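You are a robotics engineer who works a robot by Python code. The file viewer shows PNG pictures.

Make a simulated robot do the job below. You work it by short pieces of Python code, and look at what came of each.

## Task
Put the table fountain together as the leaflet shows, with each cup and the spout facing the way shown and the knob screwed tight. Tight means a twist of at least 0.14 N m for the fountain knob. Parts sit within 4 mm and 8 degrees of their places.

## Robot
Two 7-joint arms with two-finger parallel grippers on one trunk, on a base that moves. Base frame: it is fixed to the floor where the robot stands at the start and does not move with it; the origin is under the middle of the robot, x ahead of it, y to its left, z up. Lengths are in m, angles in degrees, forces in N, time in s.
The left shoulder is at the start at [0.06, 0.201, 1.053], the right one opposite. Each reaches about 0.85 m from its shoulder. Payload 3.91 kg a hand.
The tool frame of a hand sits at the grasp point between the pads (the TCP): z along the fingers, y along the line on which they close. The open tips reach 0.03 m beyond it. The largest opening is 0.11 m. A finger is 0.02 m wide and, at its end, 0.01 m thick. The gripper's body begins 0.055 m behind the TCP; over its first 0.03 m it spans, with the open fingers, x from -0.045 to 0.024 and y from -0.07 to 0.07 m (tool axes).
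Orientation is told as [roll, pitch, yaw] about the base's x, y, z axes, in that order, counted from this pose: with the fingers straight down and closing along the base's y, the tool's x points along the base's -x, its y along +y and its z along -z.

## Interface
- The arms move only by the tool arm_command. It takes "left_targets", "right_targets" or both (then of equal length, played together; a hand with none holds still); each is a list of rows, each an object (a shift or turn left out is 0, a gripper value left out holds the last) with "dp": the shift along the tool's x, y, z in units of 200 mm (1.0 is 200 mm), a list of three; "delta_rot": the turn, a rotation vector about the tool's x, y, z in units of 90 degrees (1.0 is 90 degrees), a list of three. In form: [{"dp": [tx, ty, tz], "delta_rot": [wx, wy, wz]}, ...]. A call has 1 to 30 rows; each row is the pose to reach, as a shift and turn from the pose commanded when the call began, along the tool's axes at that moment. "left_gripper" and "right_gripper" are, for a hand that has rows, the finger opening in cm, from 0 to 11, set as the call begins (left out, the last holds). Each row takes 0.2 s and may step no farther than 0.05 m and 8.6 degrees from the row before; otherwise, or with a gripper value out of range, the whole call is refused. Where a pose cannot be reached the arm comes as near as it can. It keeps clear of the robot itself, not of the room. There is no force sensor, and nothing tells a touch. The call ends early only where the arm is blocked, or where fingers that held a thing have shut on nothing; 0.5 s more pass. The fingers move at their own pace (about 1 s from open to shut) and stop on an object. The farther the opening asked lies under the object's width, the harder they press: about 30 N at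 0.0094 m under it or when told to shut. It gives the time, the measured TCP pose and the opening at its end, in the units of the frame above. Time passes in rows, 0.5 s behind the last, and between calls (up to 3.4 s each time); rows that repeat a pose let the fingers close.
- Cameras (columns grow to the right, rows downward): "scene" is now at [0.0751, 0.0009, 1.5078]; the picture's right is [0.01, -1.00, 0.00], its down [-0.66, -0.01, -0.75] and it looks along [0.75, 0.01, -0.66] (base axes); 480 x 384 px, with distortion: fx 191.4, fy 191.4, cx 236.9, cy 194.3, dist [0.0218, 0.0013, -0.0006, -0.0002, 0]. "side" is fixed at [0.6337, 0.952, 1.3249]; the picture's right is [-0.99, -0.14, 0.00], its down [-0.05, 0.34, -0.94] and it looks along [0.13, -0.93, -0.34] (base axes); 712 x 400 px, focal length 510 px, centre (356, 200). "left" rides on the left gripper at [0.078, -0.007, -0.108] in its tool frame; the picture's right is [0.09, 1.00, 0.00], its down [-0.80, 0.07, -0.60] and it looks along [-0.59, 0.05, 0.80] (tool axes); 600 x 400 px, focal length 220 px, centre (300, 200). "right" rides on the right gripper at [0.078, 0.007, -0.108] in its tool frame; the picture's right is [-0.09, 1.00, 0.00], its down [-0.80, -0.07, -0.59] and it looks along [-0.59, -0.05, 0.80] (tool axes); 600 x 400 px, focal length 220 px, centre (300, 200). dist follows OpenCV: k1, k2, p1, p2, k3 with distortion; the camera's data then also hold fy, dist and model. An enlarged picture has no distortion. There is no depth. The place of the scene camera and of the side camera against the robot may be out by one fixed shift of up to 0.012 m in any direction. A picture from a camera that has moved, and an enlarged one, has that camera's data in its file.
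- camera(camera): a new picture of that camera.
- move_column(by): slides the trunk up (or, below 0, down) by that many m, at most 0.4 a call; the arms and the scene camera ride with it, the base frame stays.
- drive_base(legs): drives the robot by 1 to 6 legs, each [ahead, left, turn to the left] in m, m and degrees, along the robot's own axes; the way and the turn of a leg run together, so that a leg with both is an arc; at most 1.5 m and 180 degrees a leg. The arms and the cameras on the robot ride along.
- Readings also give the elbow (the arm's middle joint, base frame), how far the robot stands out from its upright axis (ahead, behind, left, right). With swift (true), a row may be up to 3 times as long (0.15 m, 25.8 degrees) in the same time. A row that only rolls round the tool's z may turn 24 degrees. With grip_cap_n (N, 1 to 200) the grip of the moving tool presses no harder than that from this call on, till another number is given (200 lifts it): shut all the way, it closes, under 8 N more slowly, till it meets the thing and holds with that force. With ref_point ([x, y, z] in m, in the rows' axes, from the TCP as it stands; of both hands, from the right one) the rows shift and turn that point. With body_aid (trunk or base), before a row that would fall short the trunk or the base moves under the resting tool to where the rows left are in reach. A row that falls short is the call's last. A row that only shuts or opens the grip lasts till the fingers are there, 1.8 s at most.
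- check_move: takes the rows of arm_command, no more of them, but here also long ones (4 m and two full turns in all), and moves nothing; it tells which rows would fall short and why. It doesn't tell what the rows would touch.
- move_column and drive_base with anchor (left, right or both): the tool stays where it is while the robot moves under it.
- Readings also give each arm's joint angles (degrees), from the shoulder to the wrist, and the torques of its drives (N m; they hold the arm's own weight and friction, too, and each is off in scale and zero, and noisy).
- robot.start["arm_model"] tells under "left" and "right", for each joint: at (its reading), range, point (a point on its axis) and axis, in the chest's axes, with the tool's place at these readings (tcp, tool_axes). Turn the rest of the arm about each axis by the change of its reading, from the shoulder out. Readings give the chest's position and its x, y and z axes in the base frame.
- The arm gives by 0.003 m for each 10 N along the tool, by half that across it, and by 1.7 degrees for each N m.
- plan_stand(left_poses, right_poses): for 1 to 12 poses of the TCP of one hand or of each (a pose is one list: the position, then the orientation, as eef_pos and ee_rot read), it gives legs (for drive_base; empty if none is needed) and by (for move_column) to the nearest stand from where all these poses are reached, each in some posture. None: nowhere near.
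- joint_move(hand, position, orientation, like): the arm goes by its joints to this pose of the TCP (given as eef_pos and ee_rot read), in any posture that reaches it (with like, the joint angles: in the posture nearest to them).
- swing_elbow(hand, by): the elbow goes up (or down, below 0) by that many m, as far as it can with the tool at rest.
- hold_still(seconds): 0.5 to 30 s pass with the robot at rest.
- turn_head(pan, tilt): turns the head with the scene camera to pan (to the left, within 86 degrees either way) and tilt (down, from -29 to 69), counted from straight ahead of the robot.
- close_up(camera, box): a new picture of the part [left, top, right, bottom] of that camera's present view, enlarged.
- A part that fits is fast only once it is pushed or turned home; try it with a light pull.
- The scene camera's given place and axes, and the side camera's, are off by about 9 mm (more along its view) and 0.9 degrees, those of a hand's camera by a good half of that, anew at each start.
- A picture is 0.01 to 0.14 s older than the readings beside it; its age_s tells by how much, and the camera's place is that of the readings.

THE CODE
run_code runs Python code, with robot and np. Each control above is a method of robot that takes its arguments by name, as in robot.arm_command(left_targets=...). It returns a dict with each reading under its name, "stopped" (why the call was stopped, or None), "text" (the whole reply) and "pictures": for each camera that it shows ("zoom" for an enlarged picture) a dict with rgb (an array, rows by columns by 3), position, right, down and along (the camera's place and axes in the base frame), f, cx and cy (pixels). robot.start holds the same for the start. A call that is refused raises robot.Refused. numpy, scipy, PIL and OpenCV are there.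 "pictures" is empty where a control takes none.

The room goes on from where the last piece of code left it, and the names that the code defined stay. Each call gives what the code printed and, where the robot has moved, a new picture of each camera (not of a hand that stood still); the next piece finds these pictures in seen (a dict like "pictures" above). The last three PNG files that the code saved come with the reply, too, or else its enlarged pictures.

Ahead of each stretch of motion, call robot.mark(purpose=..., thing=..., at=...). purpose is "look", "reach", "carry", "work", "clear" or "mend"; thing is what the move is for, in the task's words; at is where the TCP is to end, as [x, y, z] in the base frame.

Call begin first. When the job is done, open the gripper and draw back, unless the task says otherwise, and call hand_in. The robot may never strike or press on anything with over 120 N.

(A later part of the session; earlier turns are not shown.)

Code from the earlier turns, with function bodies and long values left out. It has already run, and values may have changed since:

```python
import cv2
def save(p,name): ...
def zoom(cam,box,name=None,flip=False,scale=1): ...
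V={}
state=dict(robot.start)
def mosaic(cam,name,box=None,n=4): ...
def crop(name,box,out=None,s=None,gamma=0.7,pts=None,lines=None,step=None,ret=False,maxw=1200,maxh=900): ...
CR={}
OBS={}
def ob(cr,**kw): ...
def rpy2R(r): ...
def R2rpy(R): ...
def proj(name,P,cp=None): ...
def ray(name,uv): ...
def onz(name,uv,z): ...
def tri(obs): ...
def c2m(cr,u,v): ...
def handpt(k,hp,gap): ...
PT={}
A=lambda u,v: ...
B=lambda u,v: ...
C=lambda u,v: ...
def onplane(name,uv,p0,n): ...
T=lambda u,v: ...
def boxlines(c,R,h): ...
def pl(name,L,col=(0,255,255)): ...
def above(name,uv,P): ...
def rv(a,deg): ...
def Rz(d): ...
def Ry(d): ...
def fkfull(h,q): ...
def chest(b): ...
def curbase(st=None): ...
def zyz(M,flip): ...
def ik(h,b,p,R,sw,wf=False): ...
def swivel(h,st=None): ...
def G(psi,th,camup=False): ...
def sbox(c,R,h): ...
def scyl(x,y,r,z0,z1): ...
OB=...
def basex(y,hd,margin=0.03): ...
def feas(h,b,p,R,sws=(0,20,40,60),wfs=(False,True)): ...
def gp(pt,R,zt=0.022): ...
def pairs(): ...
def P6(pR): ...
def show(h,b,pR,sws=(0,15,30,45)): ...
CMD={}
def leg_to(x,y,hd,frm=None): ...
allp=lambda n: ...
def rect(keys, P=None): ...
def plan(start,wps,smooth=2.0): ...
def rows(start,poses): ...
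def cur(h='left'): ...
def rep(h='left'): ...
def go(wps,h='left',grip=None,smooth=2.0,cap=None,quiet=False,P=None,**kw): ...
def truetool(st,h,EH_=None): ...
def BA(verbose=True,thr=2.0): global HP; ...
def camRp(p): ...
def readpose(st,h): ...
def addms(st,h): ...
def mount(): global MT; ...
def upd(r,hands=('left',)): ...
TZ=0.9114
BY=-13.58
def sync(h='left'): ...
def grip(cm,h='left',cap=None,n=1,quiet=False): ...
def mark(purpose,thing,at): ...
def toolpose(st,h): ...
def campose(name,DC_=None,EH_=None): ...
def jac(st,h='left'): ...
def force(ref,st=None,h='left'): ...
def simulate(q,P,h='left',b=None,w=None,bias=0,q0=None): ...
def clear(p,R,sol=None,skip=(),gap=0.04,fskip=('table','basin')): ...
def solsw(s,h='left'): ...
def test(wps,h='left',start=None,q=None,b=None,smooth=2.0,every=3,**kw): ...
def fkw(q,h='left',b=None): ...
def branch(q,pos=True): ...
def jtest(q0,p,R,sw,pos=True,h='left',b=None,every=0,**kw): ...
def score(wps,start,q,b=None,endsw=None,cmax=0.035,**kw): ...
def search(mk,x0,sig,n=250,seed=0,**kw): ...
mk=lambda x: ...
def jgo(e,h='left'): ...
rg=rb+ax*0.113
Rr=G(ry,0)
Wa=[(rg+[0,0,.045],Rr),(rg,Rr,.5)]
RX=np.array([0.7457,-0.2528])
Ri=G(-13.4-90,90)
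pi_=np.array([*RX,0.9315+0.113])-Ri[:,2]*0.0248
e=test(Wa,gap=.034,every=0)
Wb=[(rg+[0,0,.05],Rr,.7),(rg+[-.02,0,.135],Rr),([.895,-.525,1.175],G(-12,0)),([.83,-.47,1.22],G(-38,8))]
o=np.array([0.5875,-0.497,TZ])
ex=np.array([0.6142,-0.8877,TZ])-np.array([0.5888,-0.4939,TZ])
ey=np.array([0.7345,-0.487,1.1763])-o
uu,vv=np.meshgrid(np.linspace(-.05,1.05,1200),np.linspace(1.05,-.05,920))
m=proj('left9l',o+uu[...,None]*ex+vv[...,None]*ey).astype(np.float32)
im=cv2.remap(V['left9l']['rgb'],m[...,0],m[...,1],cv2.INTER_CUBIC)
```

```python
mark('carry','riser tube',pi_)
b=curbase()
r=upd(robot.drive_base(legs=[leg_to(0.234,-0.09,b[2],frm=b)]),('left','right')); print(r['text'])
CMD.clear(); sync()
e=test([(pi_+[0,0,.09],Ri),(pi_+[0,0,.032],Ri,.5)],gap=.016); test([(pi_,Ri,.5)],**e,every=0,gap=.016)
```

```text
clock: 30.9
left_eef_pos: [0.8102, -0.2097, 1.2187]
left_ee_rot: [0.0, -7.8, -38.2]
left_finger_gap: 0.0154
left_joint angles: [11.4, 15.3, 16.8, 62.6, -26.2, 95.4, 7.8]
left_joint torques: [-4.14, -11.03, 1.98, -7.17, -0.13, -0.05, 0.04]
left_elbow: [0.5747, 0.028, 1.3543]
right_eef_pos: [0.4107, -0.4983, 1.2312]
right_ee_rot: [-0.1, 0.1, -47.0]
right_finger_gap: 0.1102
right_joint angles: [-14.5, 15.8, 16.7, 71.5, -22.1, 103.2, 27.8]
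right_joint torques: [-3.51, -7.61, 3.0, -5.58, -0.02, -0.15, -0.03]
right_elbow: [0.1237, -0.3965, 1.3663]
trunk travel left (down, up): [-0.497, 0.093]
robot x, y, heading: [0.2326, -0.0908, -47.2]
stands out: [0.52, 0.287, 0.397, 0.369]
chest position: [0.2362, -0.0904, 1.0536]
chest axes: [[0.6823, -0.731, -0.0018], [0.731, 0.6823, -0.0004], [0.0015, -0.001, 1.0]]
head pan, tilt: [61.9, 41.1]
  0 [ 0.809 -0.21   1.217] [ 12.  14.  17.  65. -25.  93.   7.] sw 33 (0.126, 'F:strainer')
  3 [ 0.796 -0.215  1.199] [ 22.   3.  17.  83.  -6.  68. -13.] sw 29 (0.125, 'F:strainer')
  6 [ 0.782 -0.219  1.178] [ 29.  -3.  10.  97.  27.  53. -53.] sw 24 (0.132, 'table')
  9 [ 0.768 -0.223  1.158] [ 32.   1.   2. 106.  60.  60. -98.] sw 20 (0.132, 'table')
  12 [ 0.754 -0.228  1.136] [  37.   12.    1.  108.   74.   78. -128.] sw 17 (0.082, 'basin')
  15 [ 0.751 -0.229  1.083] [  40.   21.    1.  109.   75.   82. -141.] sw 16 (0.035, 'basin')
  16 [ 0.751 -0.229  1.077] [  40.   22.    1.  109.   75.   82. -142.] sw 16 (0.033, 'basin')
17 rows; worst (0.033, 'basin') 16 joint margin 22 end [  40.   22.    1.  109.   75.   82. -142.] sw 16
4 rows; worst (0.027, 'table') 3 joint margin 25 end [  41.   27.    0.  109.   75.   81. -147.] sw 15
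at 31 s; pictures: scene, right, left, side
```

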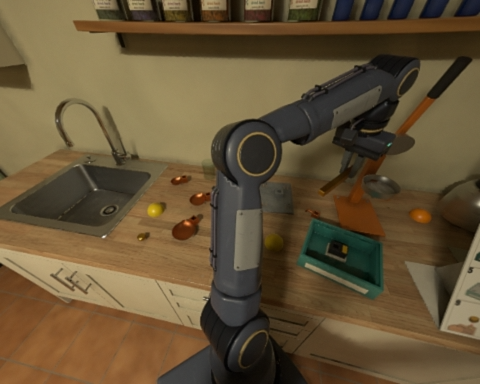

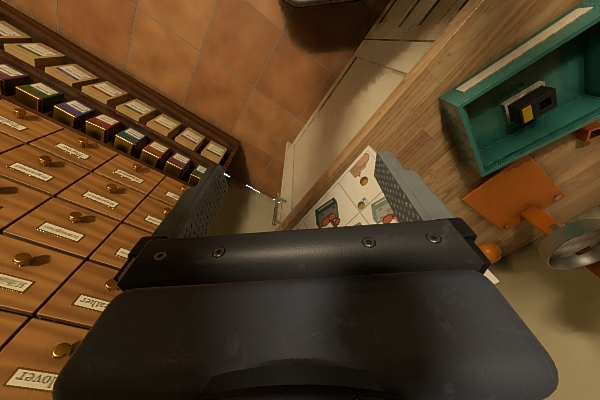

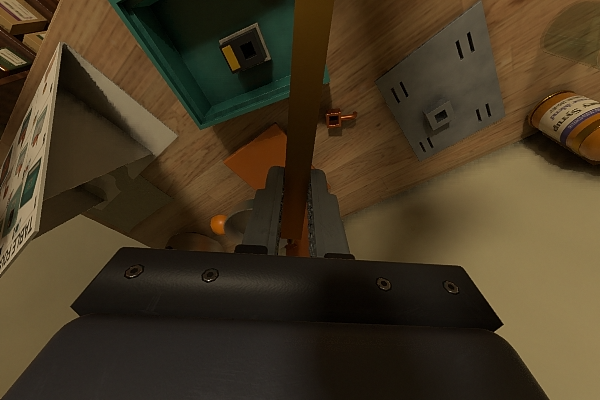

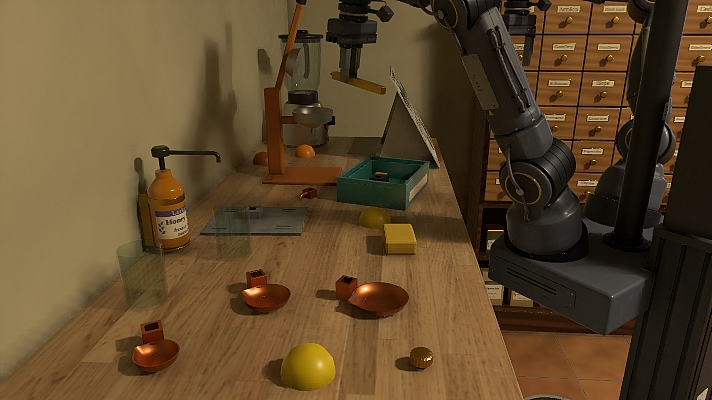

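```python
mosaic('left','left10',[150,0,600,200]); mosaic('scene','scene10',[120,160,440,300],6); mosaic('right','right10',[400,0,600,200],6)
go([(pi_+[0,0,.09],Ri),(pi_+[0,0,.032],Ri,.4)])
def look(n,left=None):
    mosaic('scene','scene%s'%n,[305,190,385,300],6); mosaic('side','side%s'%n,[325,85,440,215],6); mosaic('right','right%s'%n,[500,66,600,200],6)
    if left: mosaic('left','left%s'%n,left)
def around(name,P,half,out=None,size=600,**kw):
    u=proj(name,P); p,R=campose(name); r=half*V[name]['f']/((P-p)@R[:,2]); r=int(r)
    return crop(name,[int(u[0])-r,int(u[1])-r,int(u[0])+r,int(u[1])+r],out,s=size/(2*r),**kw)
look(11)
p,R=toolpose(state,'left'); bot=p+R@[.113,0,.0248]; RL_=boxlines(p+R@[.113-.0802,0,.0248],R,np.array([.0787,.008,.008]))
UK=['uFRt','uFLt','uBLt','uBRt','hFR','hFL','hBL','hBR']
for n,o in(('side11','a.png'),('scene11','b.png'),('right11','c.png')):
    around(n,np.array([*RX,.958]),.04,o,size=800,gamma=.5,pts=[proj(n,PT[k]) for k in UK]+[proj(n,x) for l in RL_ for x in l])
```

```text
left t 34.9 pos [ 0.7512 -0.228   1.0771] err mm [-0.2  0.7  0.6] deg [ 0.3   0.13 -0.04] gap 0.0153 sw 15 
   q [38.7, 21.5, -0.7, 109.3, 74.9, 82.2, -141.6] tau [-3.61, -12.39, 1.97, -4.4, 0.93, 1.16, 0.0]
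a.png side11 origin 220 444 scale 4.1667
b.png scene11 origin 120 258 scale 5.4795
c.png right11 origin 141 85 scale 2.7972
at 35 s; pictures: scene, left, side, a.png, b.png, c.png
```

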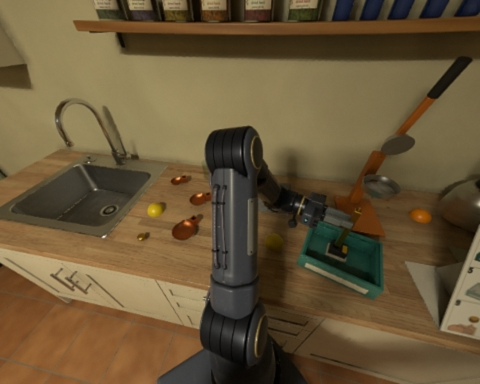

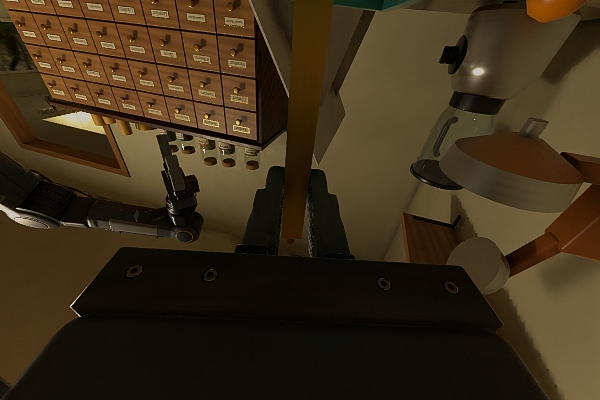

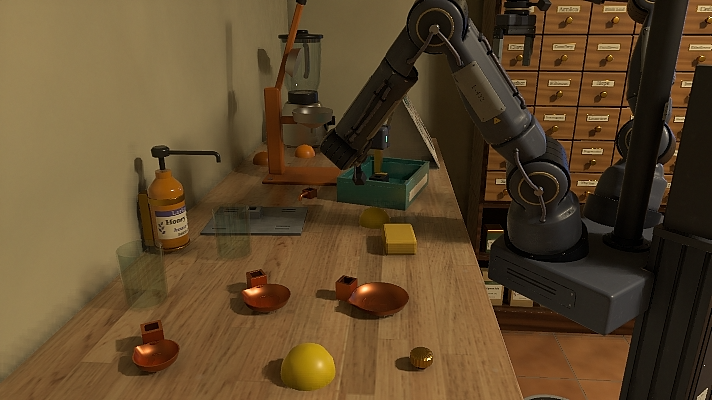

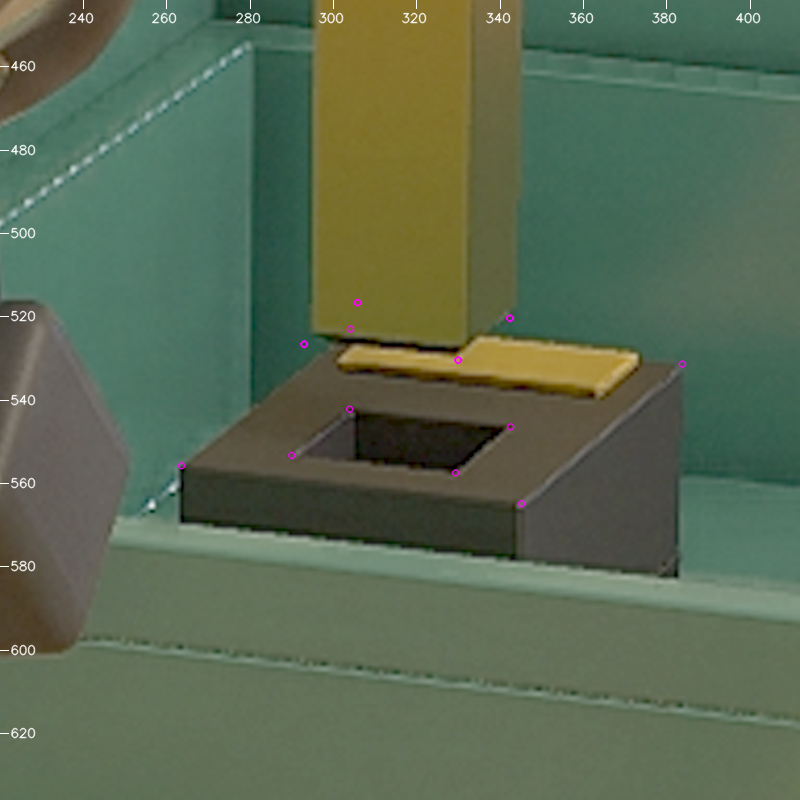

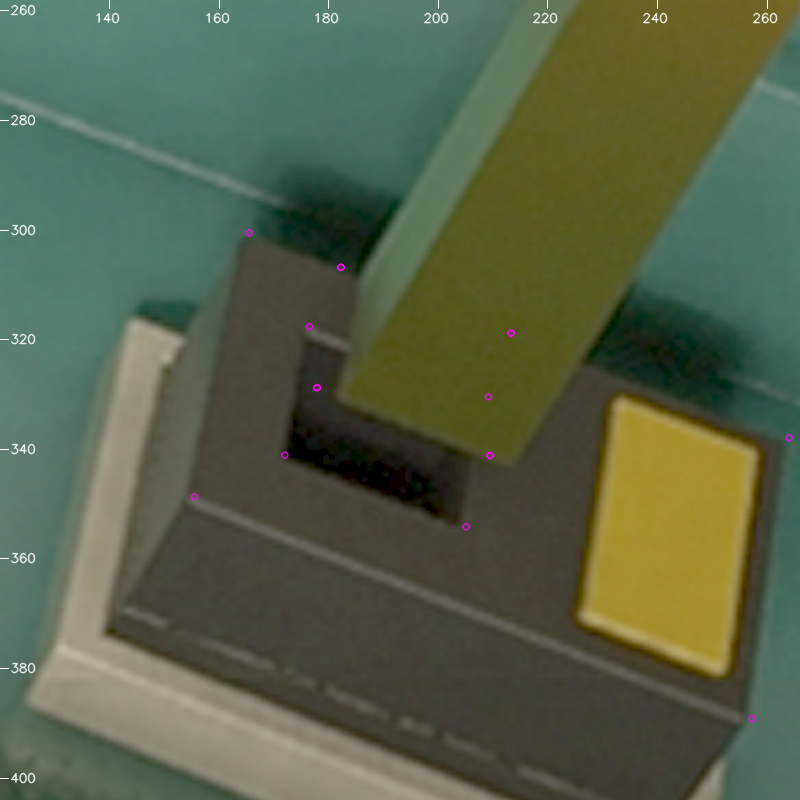

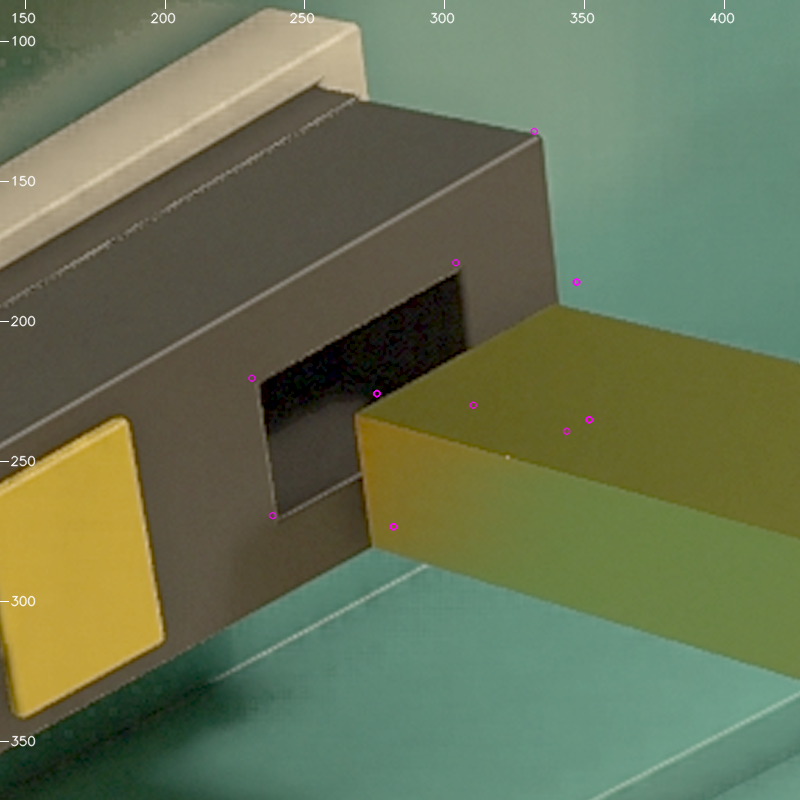

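```python
ob('a.png',vBL=(312,332),vFL=(466,345),vFR=(517,302))
ob('b.png',vFL=(338,398),vFR=(513,468),uFLt=(190,500),uFRt=(745,721),uBRt=(784,440),hFL=(283,457),hFR=(463,527),hBL=(306,328),fFLt=(58,648),fBLt=(130,316))
ob('c.png',vFL=(556,304),vFR=(356,414),vBR=(372,546),uFLt=(541,135),hFL=(461,268),hFR=(257,384),hBR=(277,520),fFLt=(359,25))
top=p+R@[.113-.1589,0,.0248]
for n,o in(('side11','a.png'),('scene11','b.png')):
    around(n,top,.04,o,size=800,gamma=.5,pts=[proj(n,x) for l in RL_ for x in l])
mosaic('left','left11',[225,0,375,300])
save(np.hstack([crop(n,[150,650,400,1050],s=2,gamma=.5,ret=True) for n in('left8','left11')]),'c.png')
```

```text
a.png side11 origin 221 38 scale 3.9604
b.png scene11 origin 229 36 scale 4.5455
at 35 s; pictures: a.png, b.png, c.png
```

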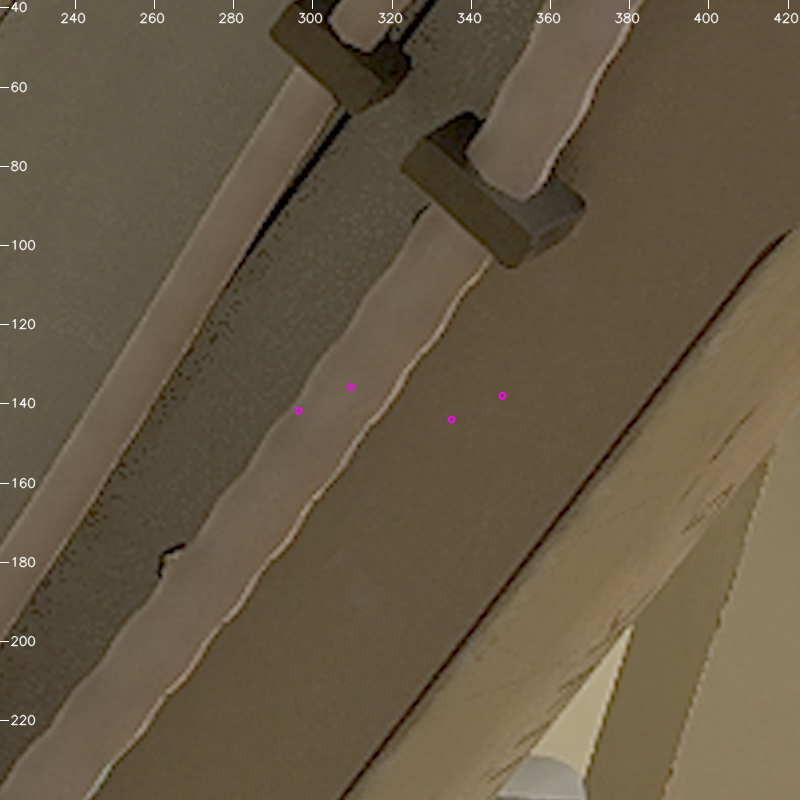

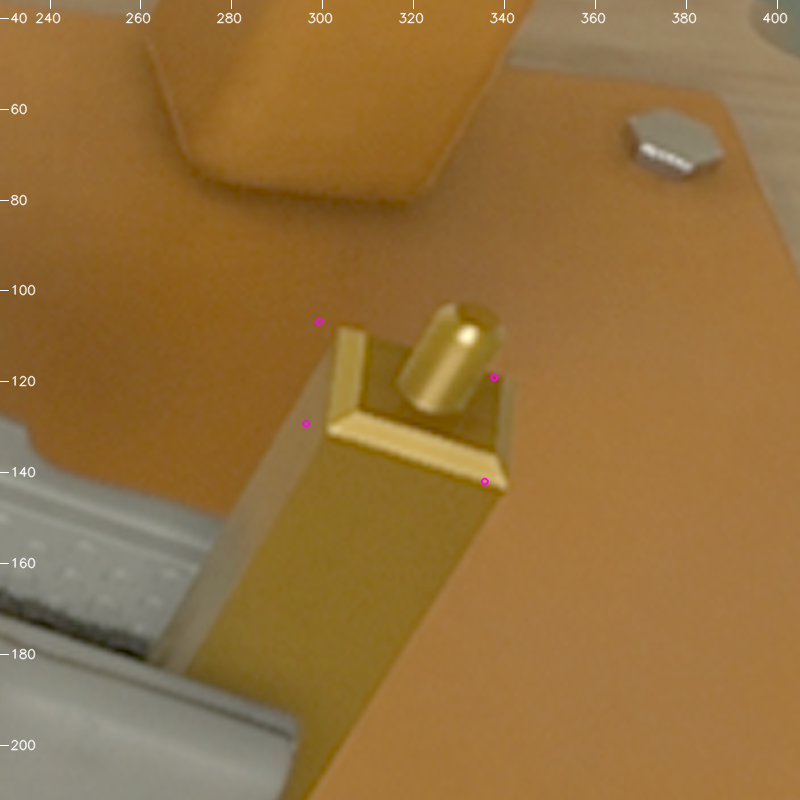

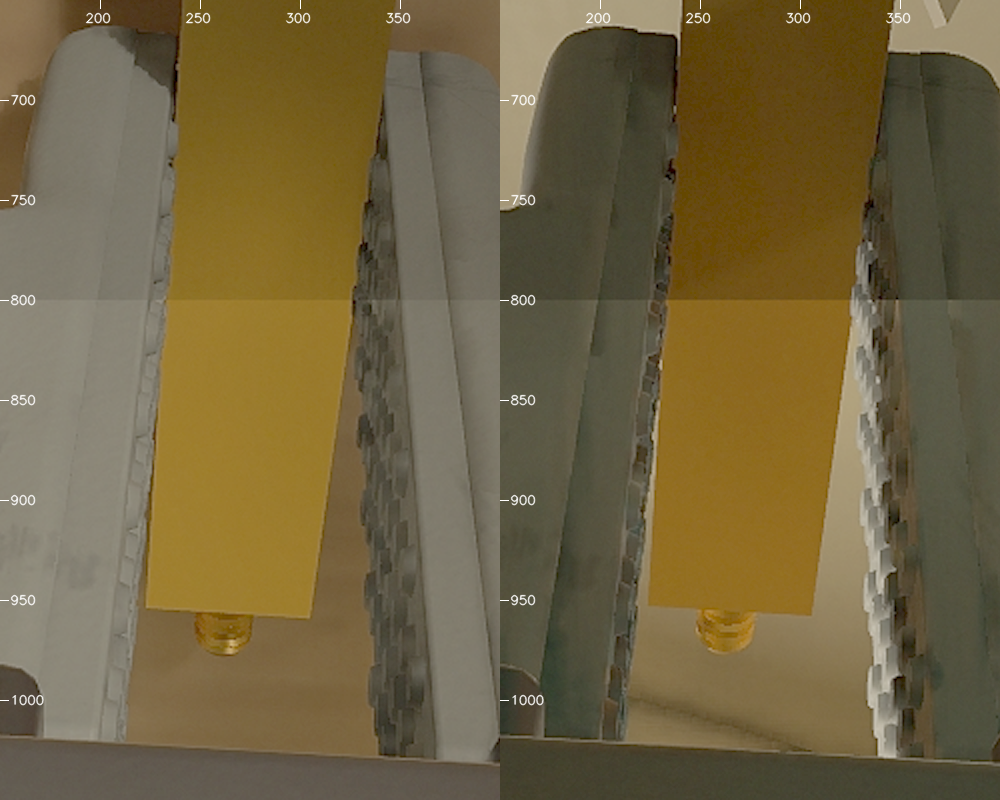

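```python
def regoff(name):
    d=[np.array(uv)-proj(name,PT[k]) for (n,k),uv in OBS.items() if n==name and k in PT and k[1]!='_']
    return np.mean(d,0) if d else np.zeros(2)
def rtri(k):
    o=[(n,np.array(uv)-regoff(n)) for (n,kk),uv in OBS.items() if kk==k]; P=tri(o); return P,[(proj(n,P)-uv).round(1) for n,uv in o]
hc=rect(['hFL','hFR','hBR','hBL'])[0]
for k in('vFL','vFR'):
    P,r=rtri(k); print(k,(Rz(13.4)@(P-hc)*1000).round(2),r)
z=P[2]
for n,k in(('side11','vBL'),('right11','vBR')): print(k,(Rz(13.4)@(onz(n,np.array(OBS[(n,k)])-regoff(n),z)-hc)*1000).round(2))
```

```text
vFL [-8.94  6.73 12.4 ] [array([0.4, 0.7]), array([ 0.4, -0.2]), array([ 1. , -0.1])]
vFR [-9.02 -9.37 12.35] [array([0.7, 0.9]), array([ 0.3, -0.4]), array([0.9, 0.4])]
vBL [ 7.2   6.82 12.35]
vBR [ 6.52 -9.66 12.35]
at 35 s; pictures: none, as the robot has not moved
```

```python
ref=dict(state); p,R=cur(); foot=p+R@[.113,0,.0262]
R1=rv([1,0,0],-.25)@rv([0,1,0],-.1)@R; p1=foot+Rz(-13.4)@[.00105,.00135,0]-R1@[.113,0,.0262]
mark('carry','riser tube',p1-[0,0,.033])
go([(p1-[0,0,.006],R1,.15),(p1-[0,0,.022],R1,.1)],smooth=1); print(force(ref))
f=force(ref)
if abs(f[2])<12:
    mark('work','riser tube',p1-[0,0,.033])
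    go([(p1-[0,0,.0355],R1,.1)],smooth=1); print(force(ref))
look(12)
for n,o in(('side12','a.png'),('scene12','b.png'),('right12','c.png')):
    around(n,np.array([*RX,.958]),.04,o,size=600,gamma=.5,pts=[proj(n,PT[k]) for k in UK])
```

```text
left t 36.4 pos [ 0.7515 -0.2259  1.0547] err mm [-1.1  1.2  0.3] deg [0.12 0.08 0.04] gap 0.0153 sw 14 
   q [39.7, 24.8, -0.9, 109.4, 74.9, 82.6, -145.4] tau [-3.59, -12.88, 2.05, -3.57, 0.84, 1.23, 0.03]
[-1.76  0.52  0.34  0.06  0.02  0.2 ]
left t 37.6 pos [ 0.752  -0.2269  1.046 ] err mm [-0.6  0.2  5.1] deg [-0.37  0.2  -0.14] gap 0.0154 sw 15 
   q [40.1, 26.6, -0.9, 109.0, 75.0, 82.9, -147.0] tau [-1.73, -7.73, -0.2, -2.14, -0.86, -1.52, -0.07]
[ -1.1   -1.43 -14.82   0.11  -0.1    0.09]
a.png side12 origin 220 444 scale 3.125
b.png scene12 origin 121 259 scale 4.1667
c.png right12 origin 141 86 scale 2.0979
at 38 s; pictures: scene, left, side, a.png, b.png, c.png
```

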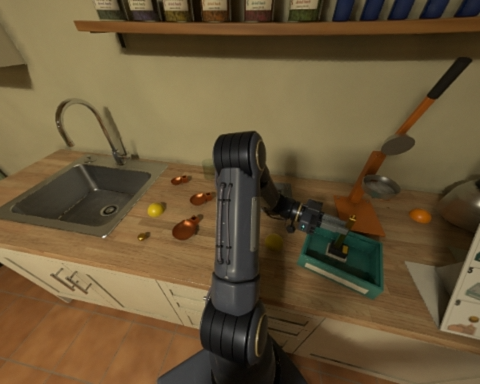

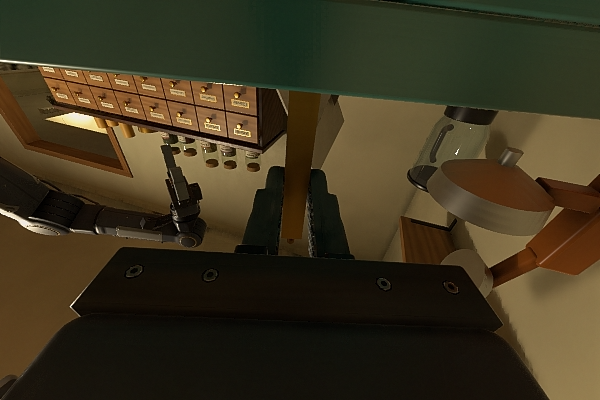

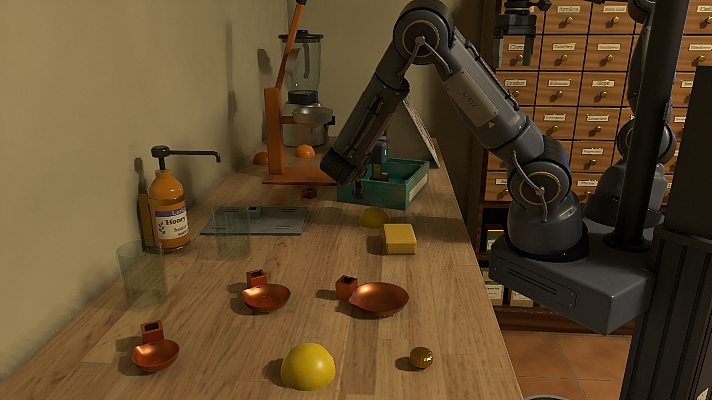

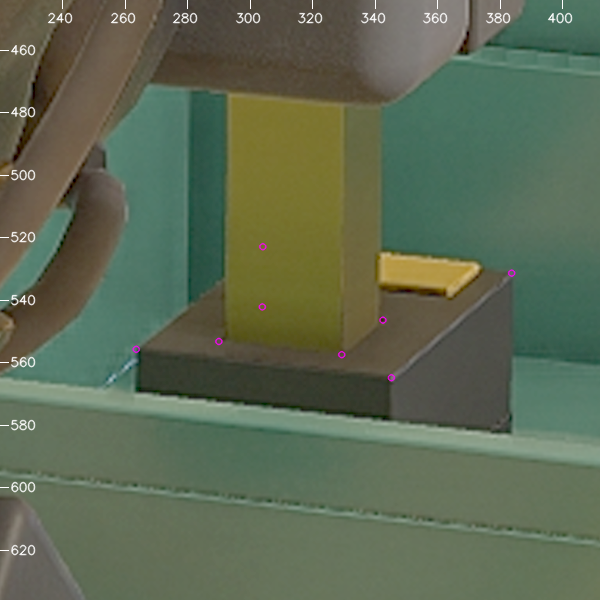

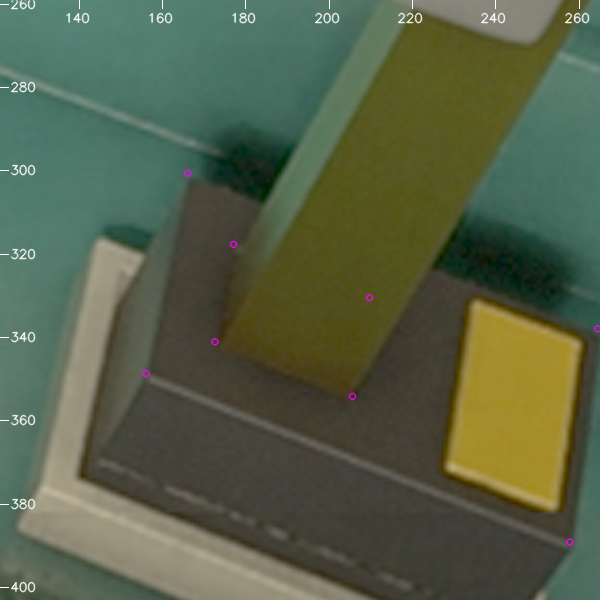

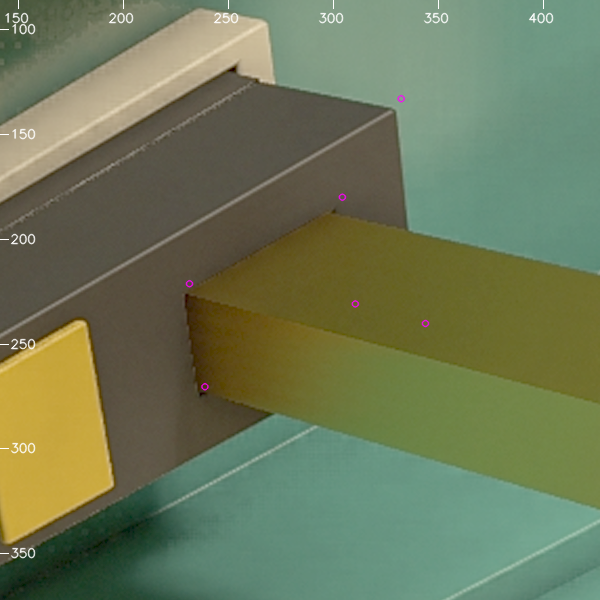

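```python
p,R=cur()
mark('work','riser tube',p+[0,0,.007])
go([(p+[0,0,.007],R,.1)],smooth=1); print(force(ref))
look(13)
for c,o in(('side','a.png'),('scene','b.png'),('right','c.png')):
    n=c+'12'; u=proj(n,np.array([*RX,.955])); r={'side':90,'scene':75,'right':140}[c]
    save(np.hstack([crop(c+k,[u[0]-r,u[1]-r,u[0]+r,u[1]+r],s=300/r,gamma=.5,ret=True) for k in('12','13')]),o)
```

```text
left t 38.5 pos [ 0.7525 -0.2259  1.0482] err mm [-0.1  1.2  0.3] deg [-0.01 -0.11 -0.03] gap 0.0153 sw 15 
   q [40.0, 25.9, -0.9, 109.1, 74.8, 82.6, -146.6] tau [-3.69, -13.45, 1.88, -4.07, 0.81, 1.25, 0.0]
[-1.16  1.13  1.22  0.19 -0.05  0.11]
at 38 s; pictures: scene, left, side, a.png, b.png, c.png
```

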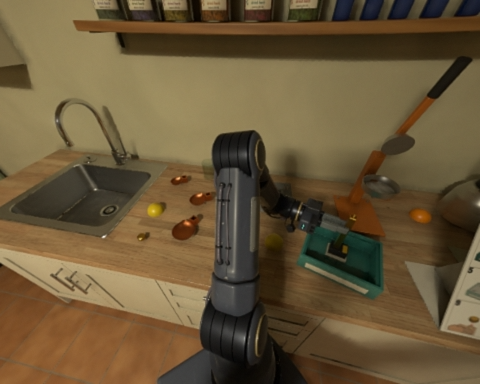

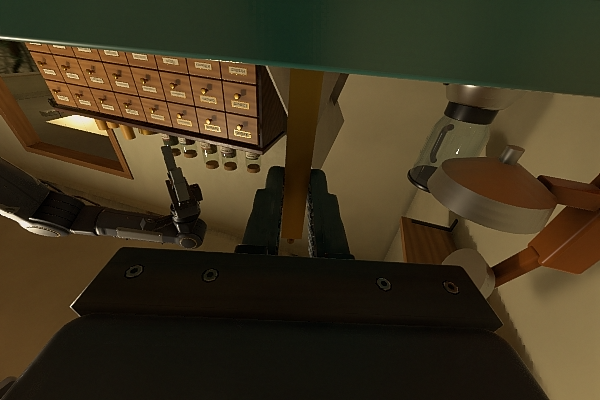

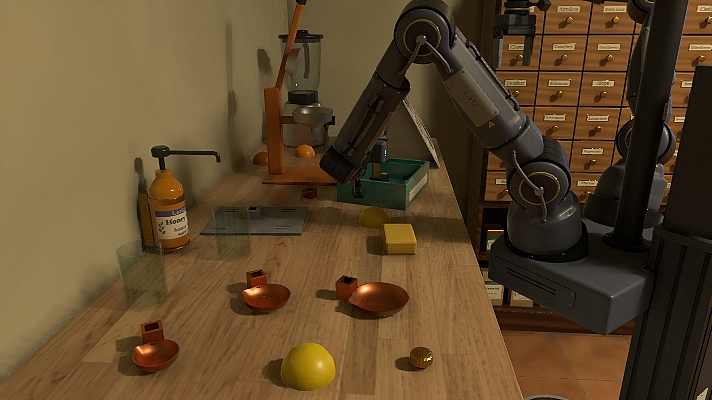

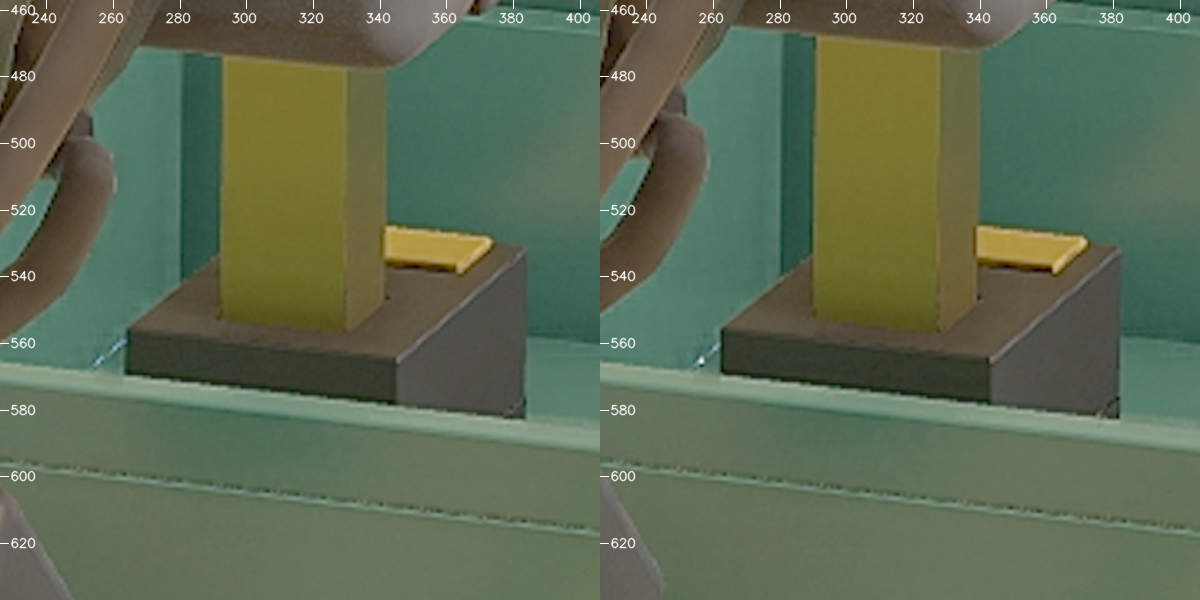

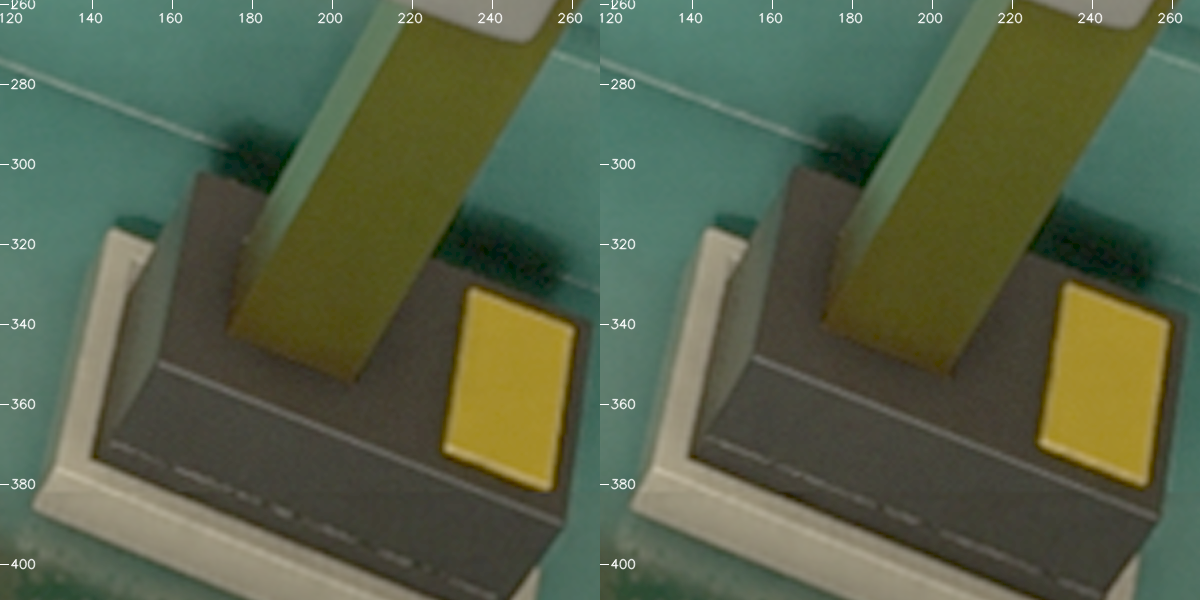

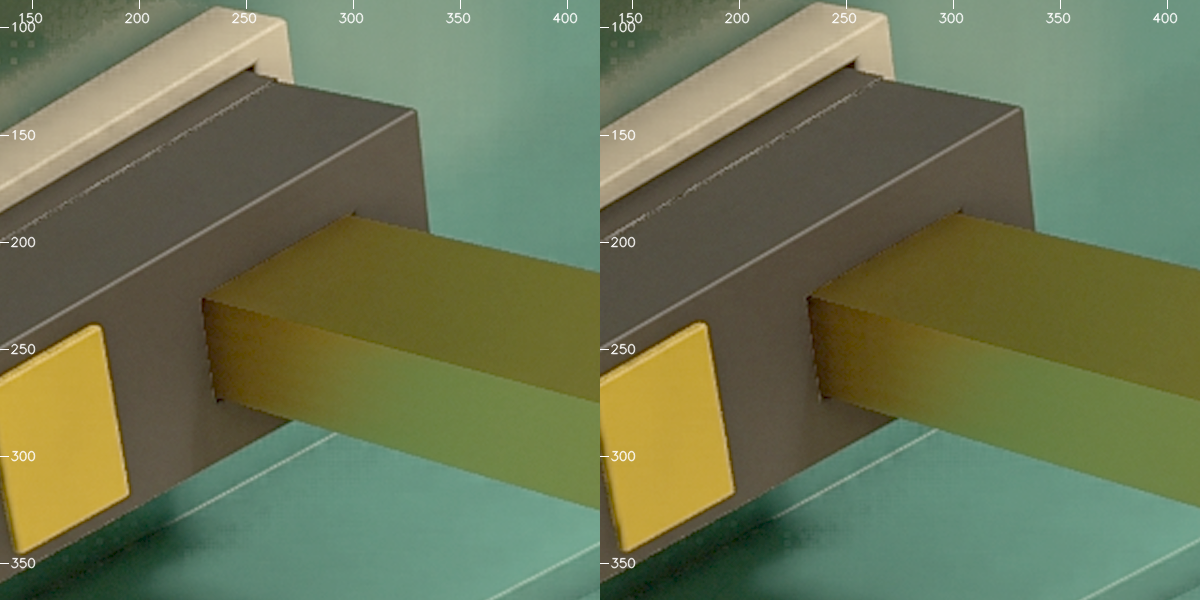

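```python
OB['riser']=scyl(*RX,.012,.95,1.105)
oc=rect(['o1','o2','o3','o4'])[0]; cy_=7.27; TH=39
def cornerpose(c,psi,th,d,z):
    R=G(psi,th); k=np.array([c[0],c[1],z])-Rz(psi)[:,0]*d; return k-R@[.01,0,.03],R
pc_,Rc=cornerpose(oc,cy_,TH,.007,0.9158+.0017); print(pc_)
p,R=cur(); HELD=np.zeros((0,4))
Wc=[(p-R[:,2]*.035+[0,0,.012],R,.7),([.85,-.13,1.08],G(-45,55)),(pc_-Rc[:,2]*.03+[0,0,.03],Rc),(pc_+[0,0,.022]-Rc[:,2]*.01,Rc,.5)]
e=test(Wc,gap=.055); e=test([(pc_,Rc,.4)],**e,every=0,gap=.055)
cc=rect(['c'+k+'t' for k in('FL','FR','BR','BL')])[0]
CP=np.array([cc+Rz(cy_)@[a,b_,-.002] for a in np.linspace(-.1,.1,11) for b_ in np.linspace(-.075,.075,9) if abs(a)>.099 or abs(b_)>.074])
HELD=np.hstack([(CP-pc_)@Rc,np.full((len(CP),1),.004)]); HC=HELD.copy()
pd,Rd=cornerpose(RX,BY+90,TH,.007,0.9675+.0017)
Wd=[(pc_+[0,0,.04],Rc,.6),(pc_+[-.05,-.03,.17],G(15,TH)),(pd+[.05,.09,.185],G(50,TH)),(pd+[0,0,.175],Rd),(pd+[0,0,.152],Rd,.4)]
e=test(Wd,**e,gap=.037); e=test([(pd,Rd,.4)],**e,gap=.037,skip=('riser',))
HELD=np.zeros((0,4))
```

```text
[ 0.9813 -0.0465  0.9471]
  0 [ 0.754 -0.22   1.05 ] [  40.   26.   -1.  109.   74.   83. -146.] sw 14 (0.012, 'F:riser')
  3 [ 0.779 -0.18   1.064] [  42.   17.   -5.  112.   76.   77. -139.] sw 12 (0.03, 'F:riser')
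  6 [ 0.81  -0.158  1.071] [  39.    6.   -7.  117.   79.   55. -128.] sw 14 (0.051, 'F:riser')
  9 [ 0.841 -0.136  1.078] [  34.   -2.   -3.  118.   71.   26. -107.] sw 17 (0.09, 'F:riser')
  12 [ 0.885 -0.104  1.055] [ 30.   2.  -3. 114.  20.   6. -42.] sw 18 (0.101, 'lemon1')
  15 [ 0.934 -0.069  1.02 ] [-10.  16. -50. 105. -26.  10.  27.] sw 4 (0.094, 'lemon1')
  18 [ 0.973 -0.048  0.982] [ -4.  29. -50.  96. -19.  15.  35.] sw -6 (0.088, 'table')
  19 [ 0.975 -0.047  0.977] [ -3.  29. -49.  95. -19.  14.  34.] sw -6 (0.084, 'table')
20 rows; worst (0.012, 'F:riser') 0 joint margin 26 end [ -3.  29. -49.  95. -19.  14.  34.] sw -6
4 rows; worst (0.054, 'table') 3 joint margin 57 end [  1.  33. -47.  95. -18.  10.  35.] sw -8
  0 [ 0.981 -0.046  0.954] [  1.  32. -47.  95. -18.  11.  34.] sw -8 (0.039, 'F:bottle')
  3 [ 0.959 -0.06   1.045] [-17.  24. -58.  94. -23.  26.  40.] sw -5 (0.058, 'F:glass1')
  6 [ 0.893 -0.105  1.135] [-47.  23. -76.  90. -31.  51.  63.] sw -5 (0.084, 'riser')
  9 [ 0.801 -0.176  1.177] [-58.  37. -79.  81. -22.  78.  84.] sw -21 (0.035, 'F:riser')
  12 [ 0.751 -0.253  1.175] [-50.  51. -76.  63.  -8. 102. 101.] sw -35 (0.044, 'F:riser')
  15 [ 0.741 -0.27   1.151] [-48.  55. -75.  62.  -4. 104. 107.] sw -38 (0.021, 'F:riser')
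16 rows; worst (0.021, 'F:riser') 15 joint margin 10 end [-48.  55. -75.  62.  -4. 104. 107.] sw -38
  0 [ 0.741 -0.27   1.147] [-48.  55. -75.  63.  -4. 103. 107.] sw -37 (0.054, 'leaflet')
  3 [ 0.741 -0.27   1.101] [-48.  57. -73.  69.  -2.  97. 110.] sw -37 (0.051, 'leaflet')
  6 [ 0.741 -0.27   1.049] [-47.  61. -71.  74.   0.  90. 112.] sw -38 (0.037, 'leaflet')
  9 [ 0.741 -0.27   1.003] [-46.  64. -69.  78.   2.  84. 114.] sw -38 (0.031, 'leaflet')
  10 [ 0.741 -0.27   0.999] [-46.  64. -69.  78.   2.  83. 114.] sw -38 (0.031, 'leaflet')
11 rows; worst (0.031, 'leaflet') 9 joint margin 12 end [-46.  64. -69.  78.   2.  83. 114.] sw -38
at 38 s; pictures: none, as the robot has not moved
```

```python
p,R=cur(); p1=p+[-.0003,-.0003,-.0032]
mark('work','riser tube',p1)
go([(p1,R,.08)],smooth=1); print(force(ref))
mark('clear','riser tube',p1-R[:,2]*.04)
grip(5.6)
mark('reach','cover',pc_)
Wc[0]=(p1-R[:,2]*.04+[0,0,.012],R,.7)
go(Wc)
look(14,[150,0,450,300])
top=np.array([*RX,1.0946]); RL_=boxlines(top-[0,0,.0802],Rz(BY),np.array([.008,.008,.0787]))
save(np.hstack([around(n,top,.025,None,size=500,gamma=.5,ret=True,pts=[proj(n,x) for l in RL_ for x in l]) for n in('side14','scene14')]),'a.png')
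crop('left14',[100,200,1100,1000],'b.png',s=1.1,gamma=.6,pts=[proj('left14',PT[k]) for k in('o1','o2','o3','o4','cBLt','cBRt')])
```

```text
left t 39.2 pos [ 0.7518 -0.2263  1.046 ] err mm [-0.4  1.1  1.3] deg [-0.18 -0.22 -0.1 ] gap 0.0153 sw 15 
   q [40.1, 26.3, -0.8, 109.2, 74.9, 82.6, -147.2] tau [-2.72, -11.78, 1.51, -3.4, 0.29, 0.85, 0.03]
[-1.84  1.71 -2.56  0.07  0.01  0.06]
left t 40.3 pos [ 0.7517 -0.2276  1.0452] err mm [-0.6 -0.2  0.5] deg [-0.2  -0.1  -0.09] gap 0.0552 sw 14 
   q [40.1, 26.5, -0.8, 109.2, 74.9, 82.6, -147.3] tau [-2.93, -13.34, 1.39, -3.57, 0.51, 1.15, 0.04]
left t 44.9 pos [ 0.9754 -0.0463  0.9782] err mm [0.3 1.  1.3] deg [-0.09 -0.08  0.11] gap 0.0552 sw -6 
   q [-1.9, 28.4, -47.7, 95.7, -22.2, 14.2, 37.0] tau [-4.18, -10.73, -1.2, -6.42, -0.13, -0.63, 0.01]
b.png left14 origin 100 200 scale 1.1
at 45 s; pictures: scene, left, side, a.png, b.png
```

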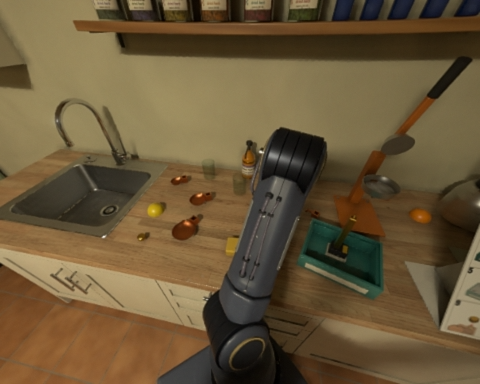

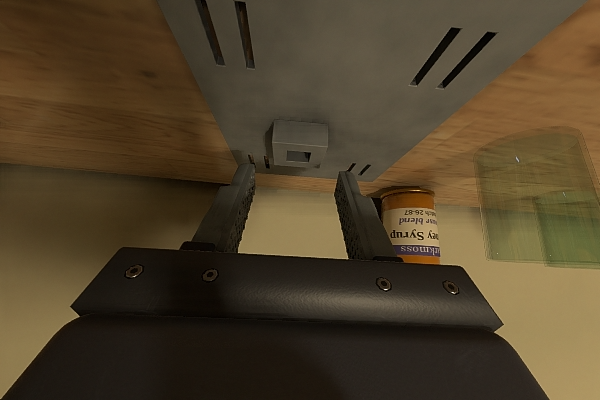

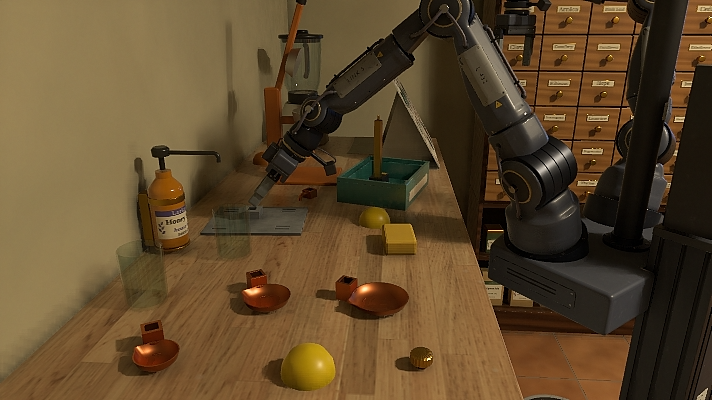

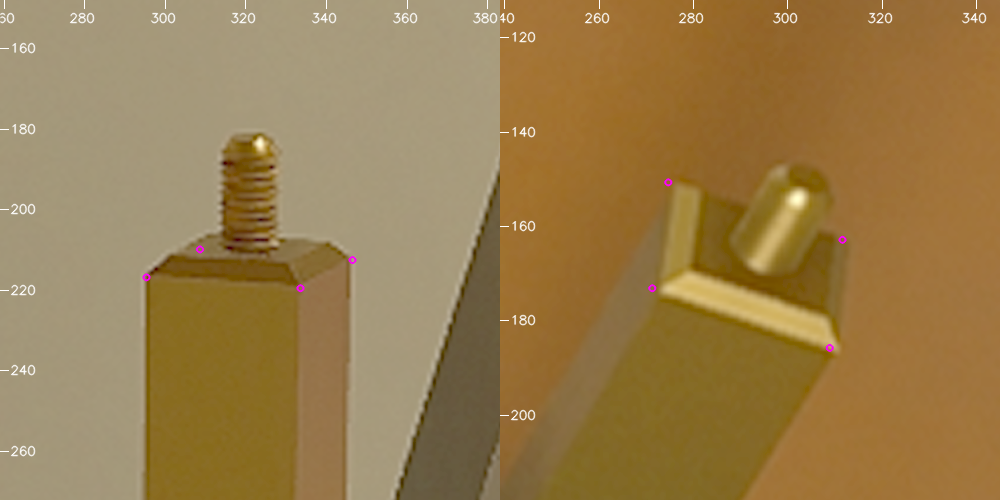

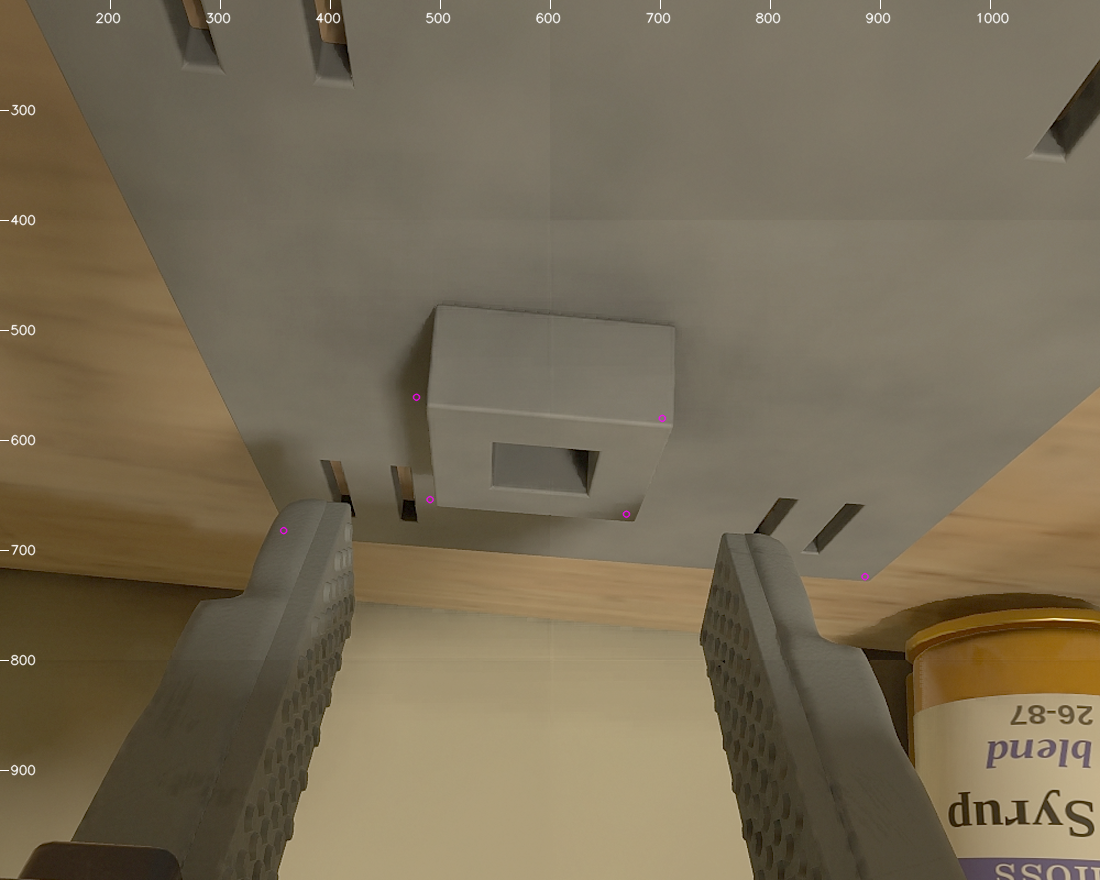

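```python
ob('b.png',o2=(427,406),o1=(673,427),o3=(437,506),o4=(635,521),cBLt=(871,580))
CH14=[c2m('b.png',*q) for q in[(600,451),(492,443),(492,487),(588,495)]]
pc_=pc_+[0,.0006,0]
ref=dict(state)
go([(pc_,Rc,.35)],smooth=1); print(force(ref)); grip(0); print(force(ref))
mosaic('side','side15',[190,170,308,236],6); mosaic('left','left15',[150,0,450,300])
crop('side15',[250,80,550,330],'a.png',s=3,gamma=.5)
crop('left15',[0,200,1200,1100],'b.png',s=.8,gamma=.6)
```

```text
left t 45.9 pos [ 0.9818 -0.046   0.9472] err mm [ 0.4 -0.2  0.1] deg [-0.1   0.07  0.09] gap 0.0552 sw -8 
   q [1.9, 32.5, -45.8, 95.5, -21.0, 10.0, 37.1] tau [-4.69, -11.9, -1.72, -5.91, -0.07, -0.59, 0.08]
[-3.97  0.61  3.19 -0.1  -0.17 -0.01]
left t 47.2 pos [ 0.981  -0.0464  0.9475] err mm [-0.3 -0.5  0.4] deg [ 0.01 -0.04  0.08] gap 0.0379 sw -8 
   q [1.8, 32.5, -45.8, 95.4, -20.9, 10.2, 37.1] tau [-5.14, -11.05, -2.12, -6.28, -0.18, -0.8, 0.16]
[-1.41  0.28  1.51 -0.01 -0.23  0.1 ]
a.png side15 origin 250 80 scale 3
b.png left15 origin 0 200 scale 0.8
at 47 s; pictures: scene, left, side, a.png, b.png
```

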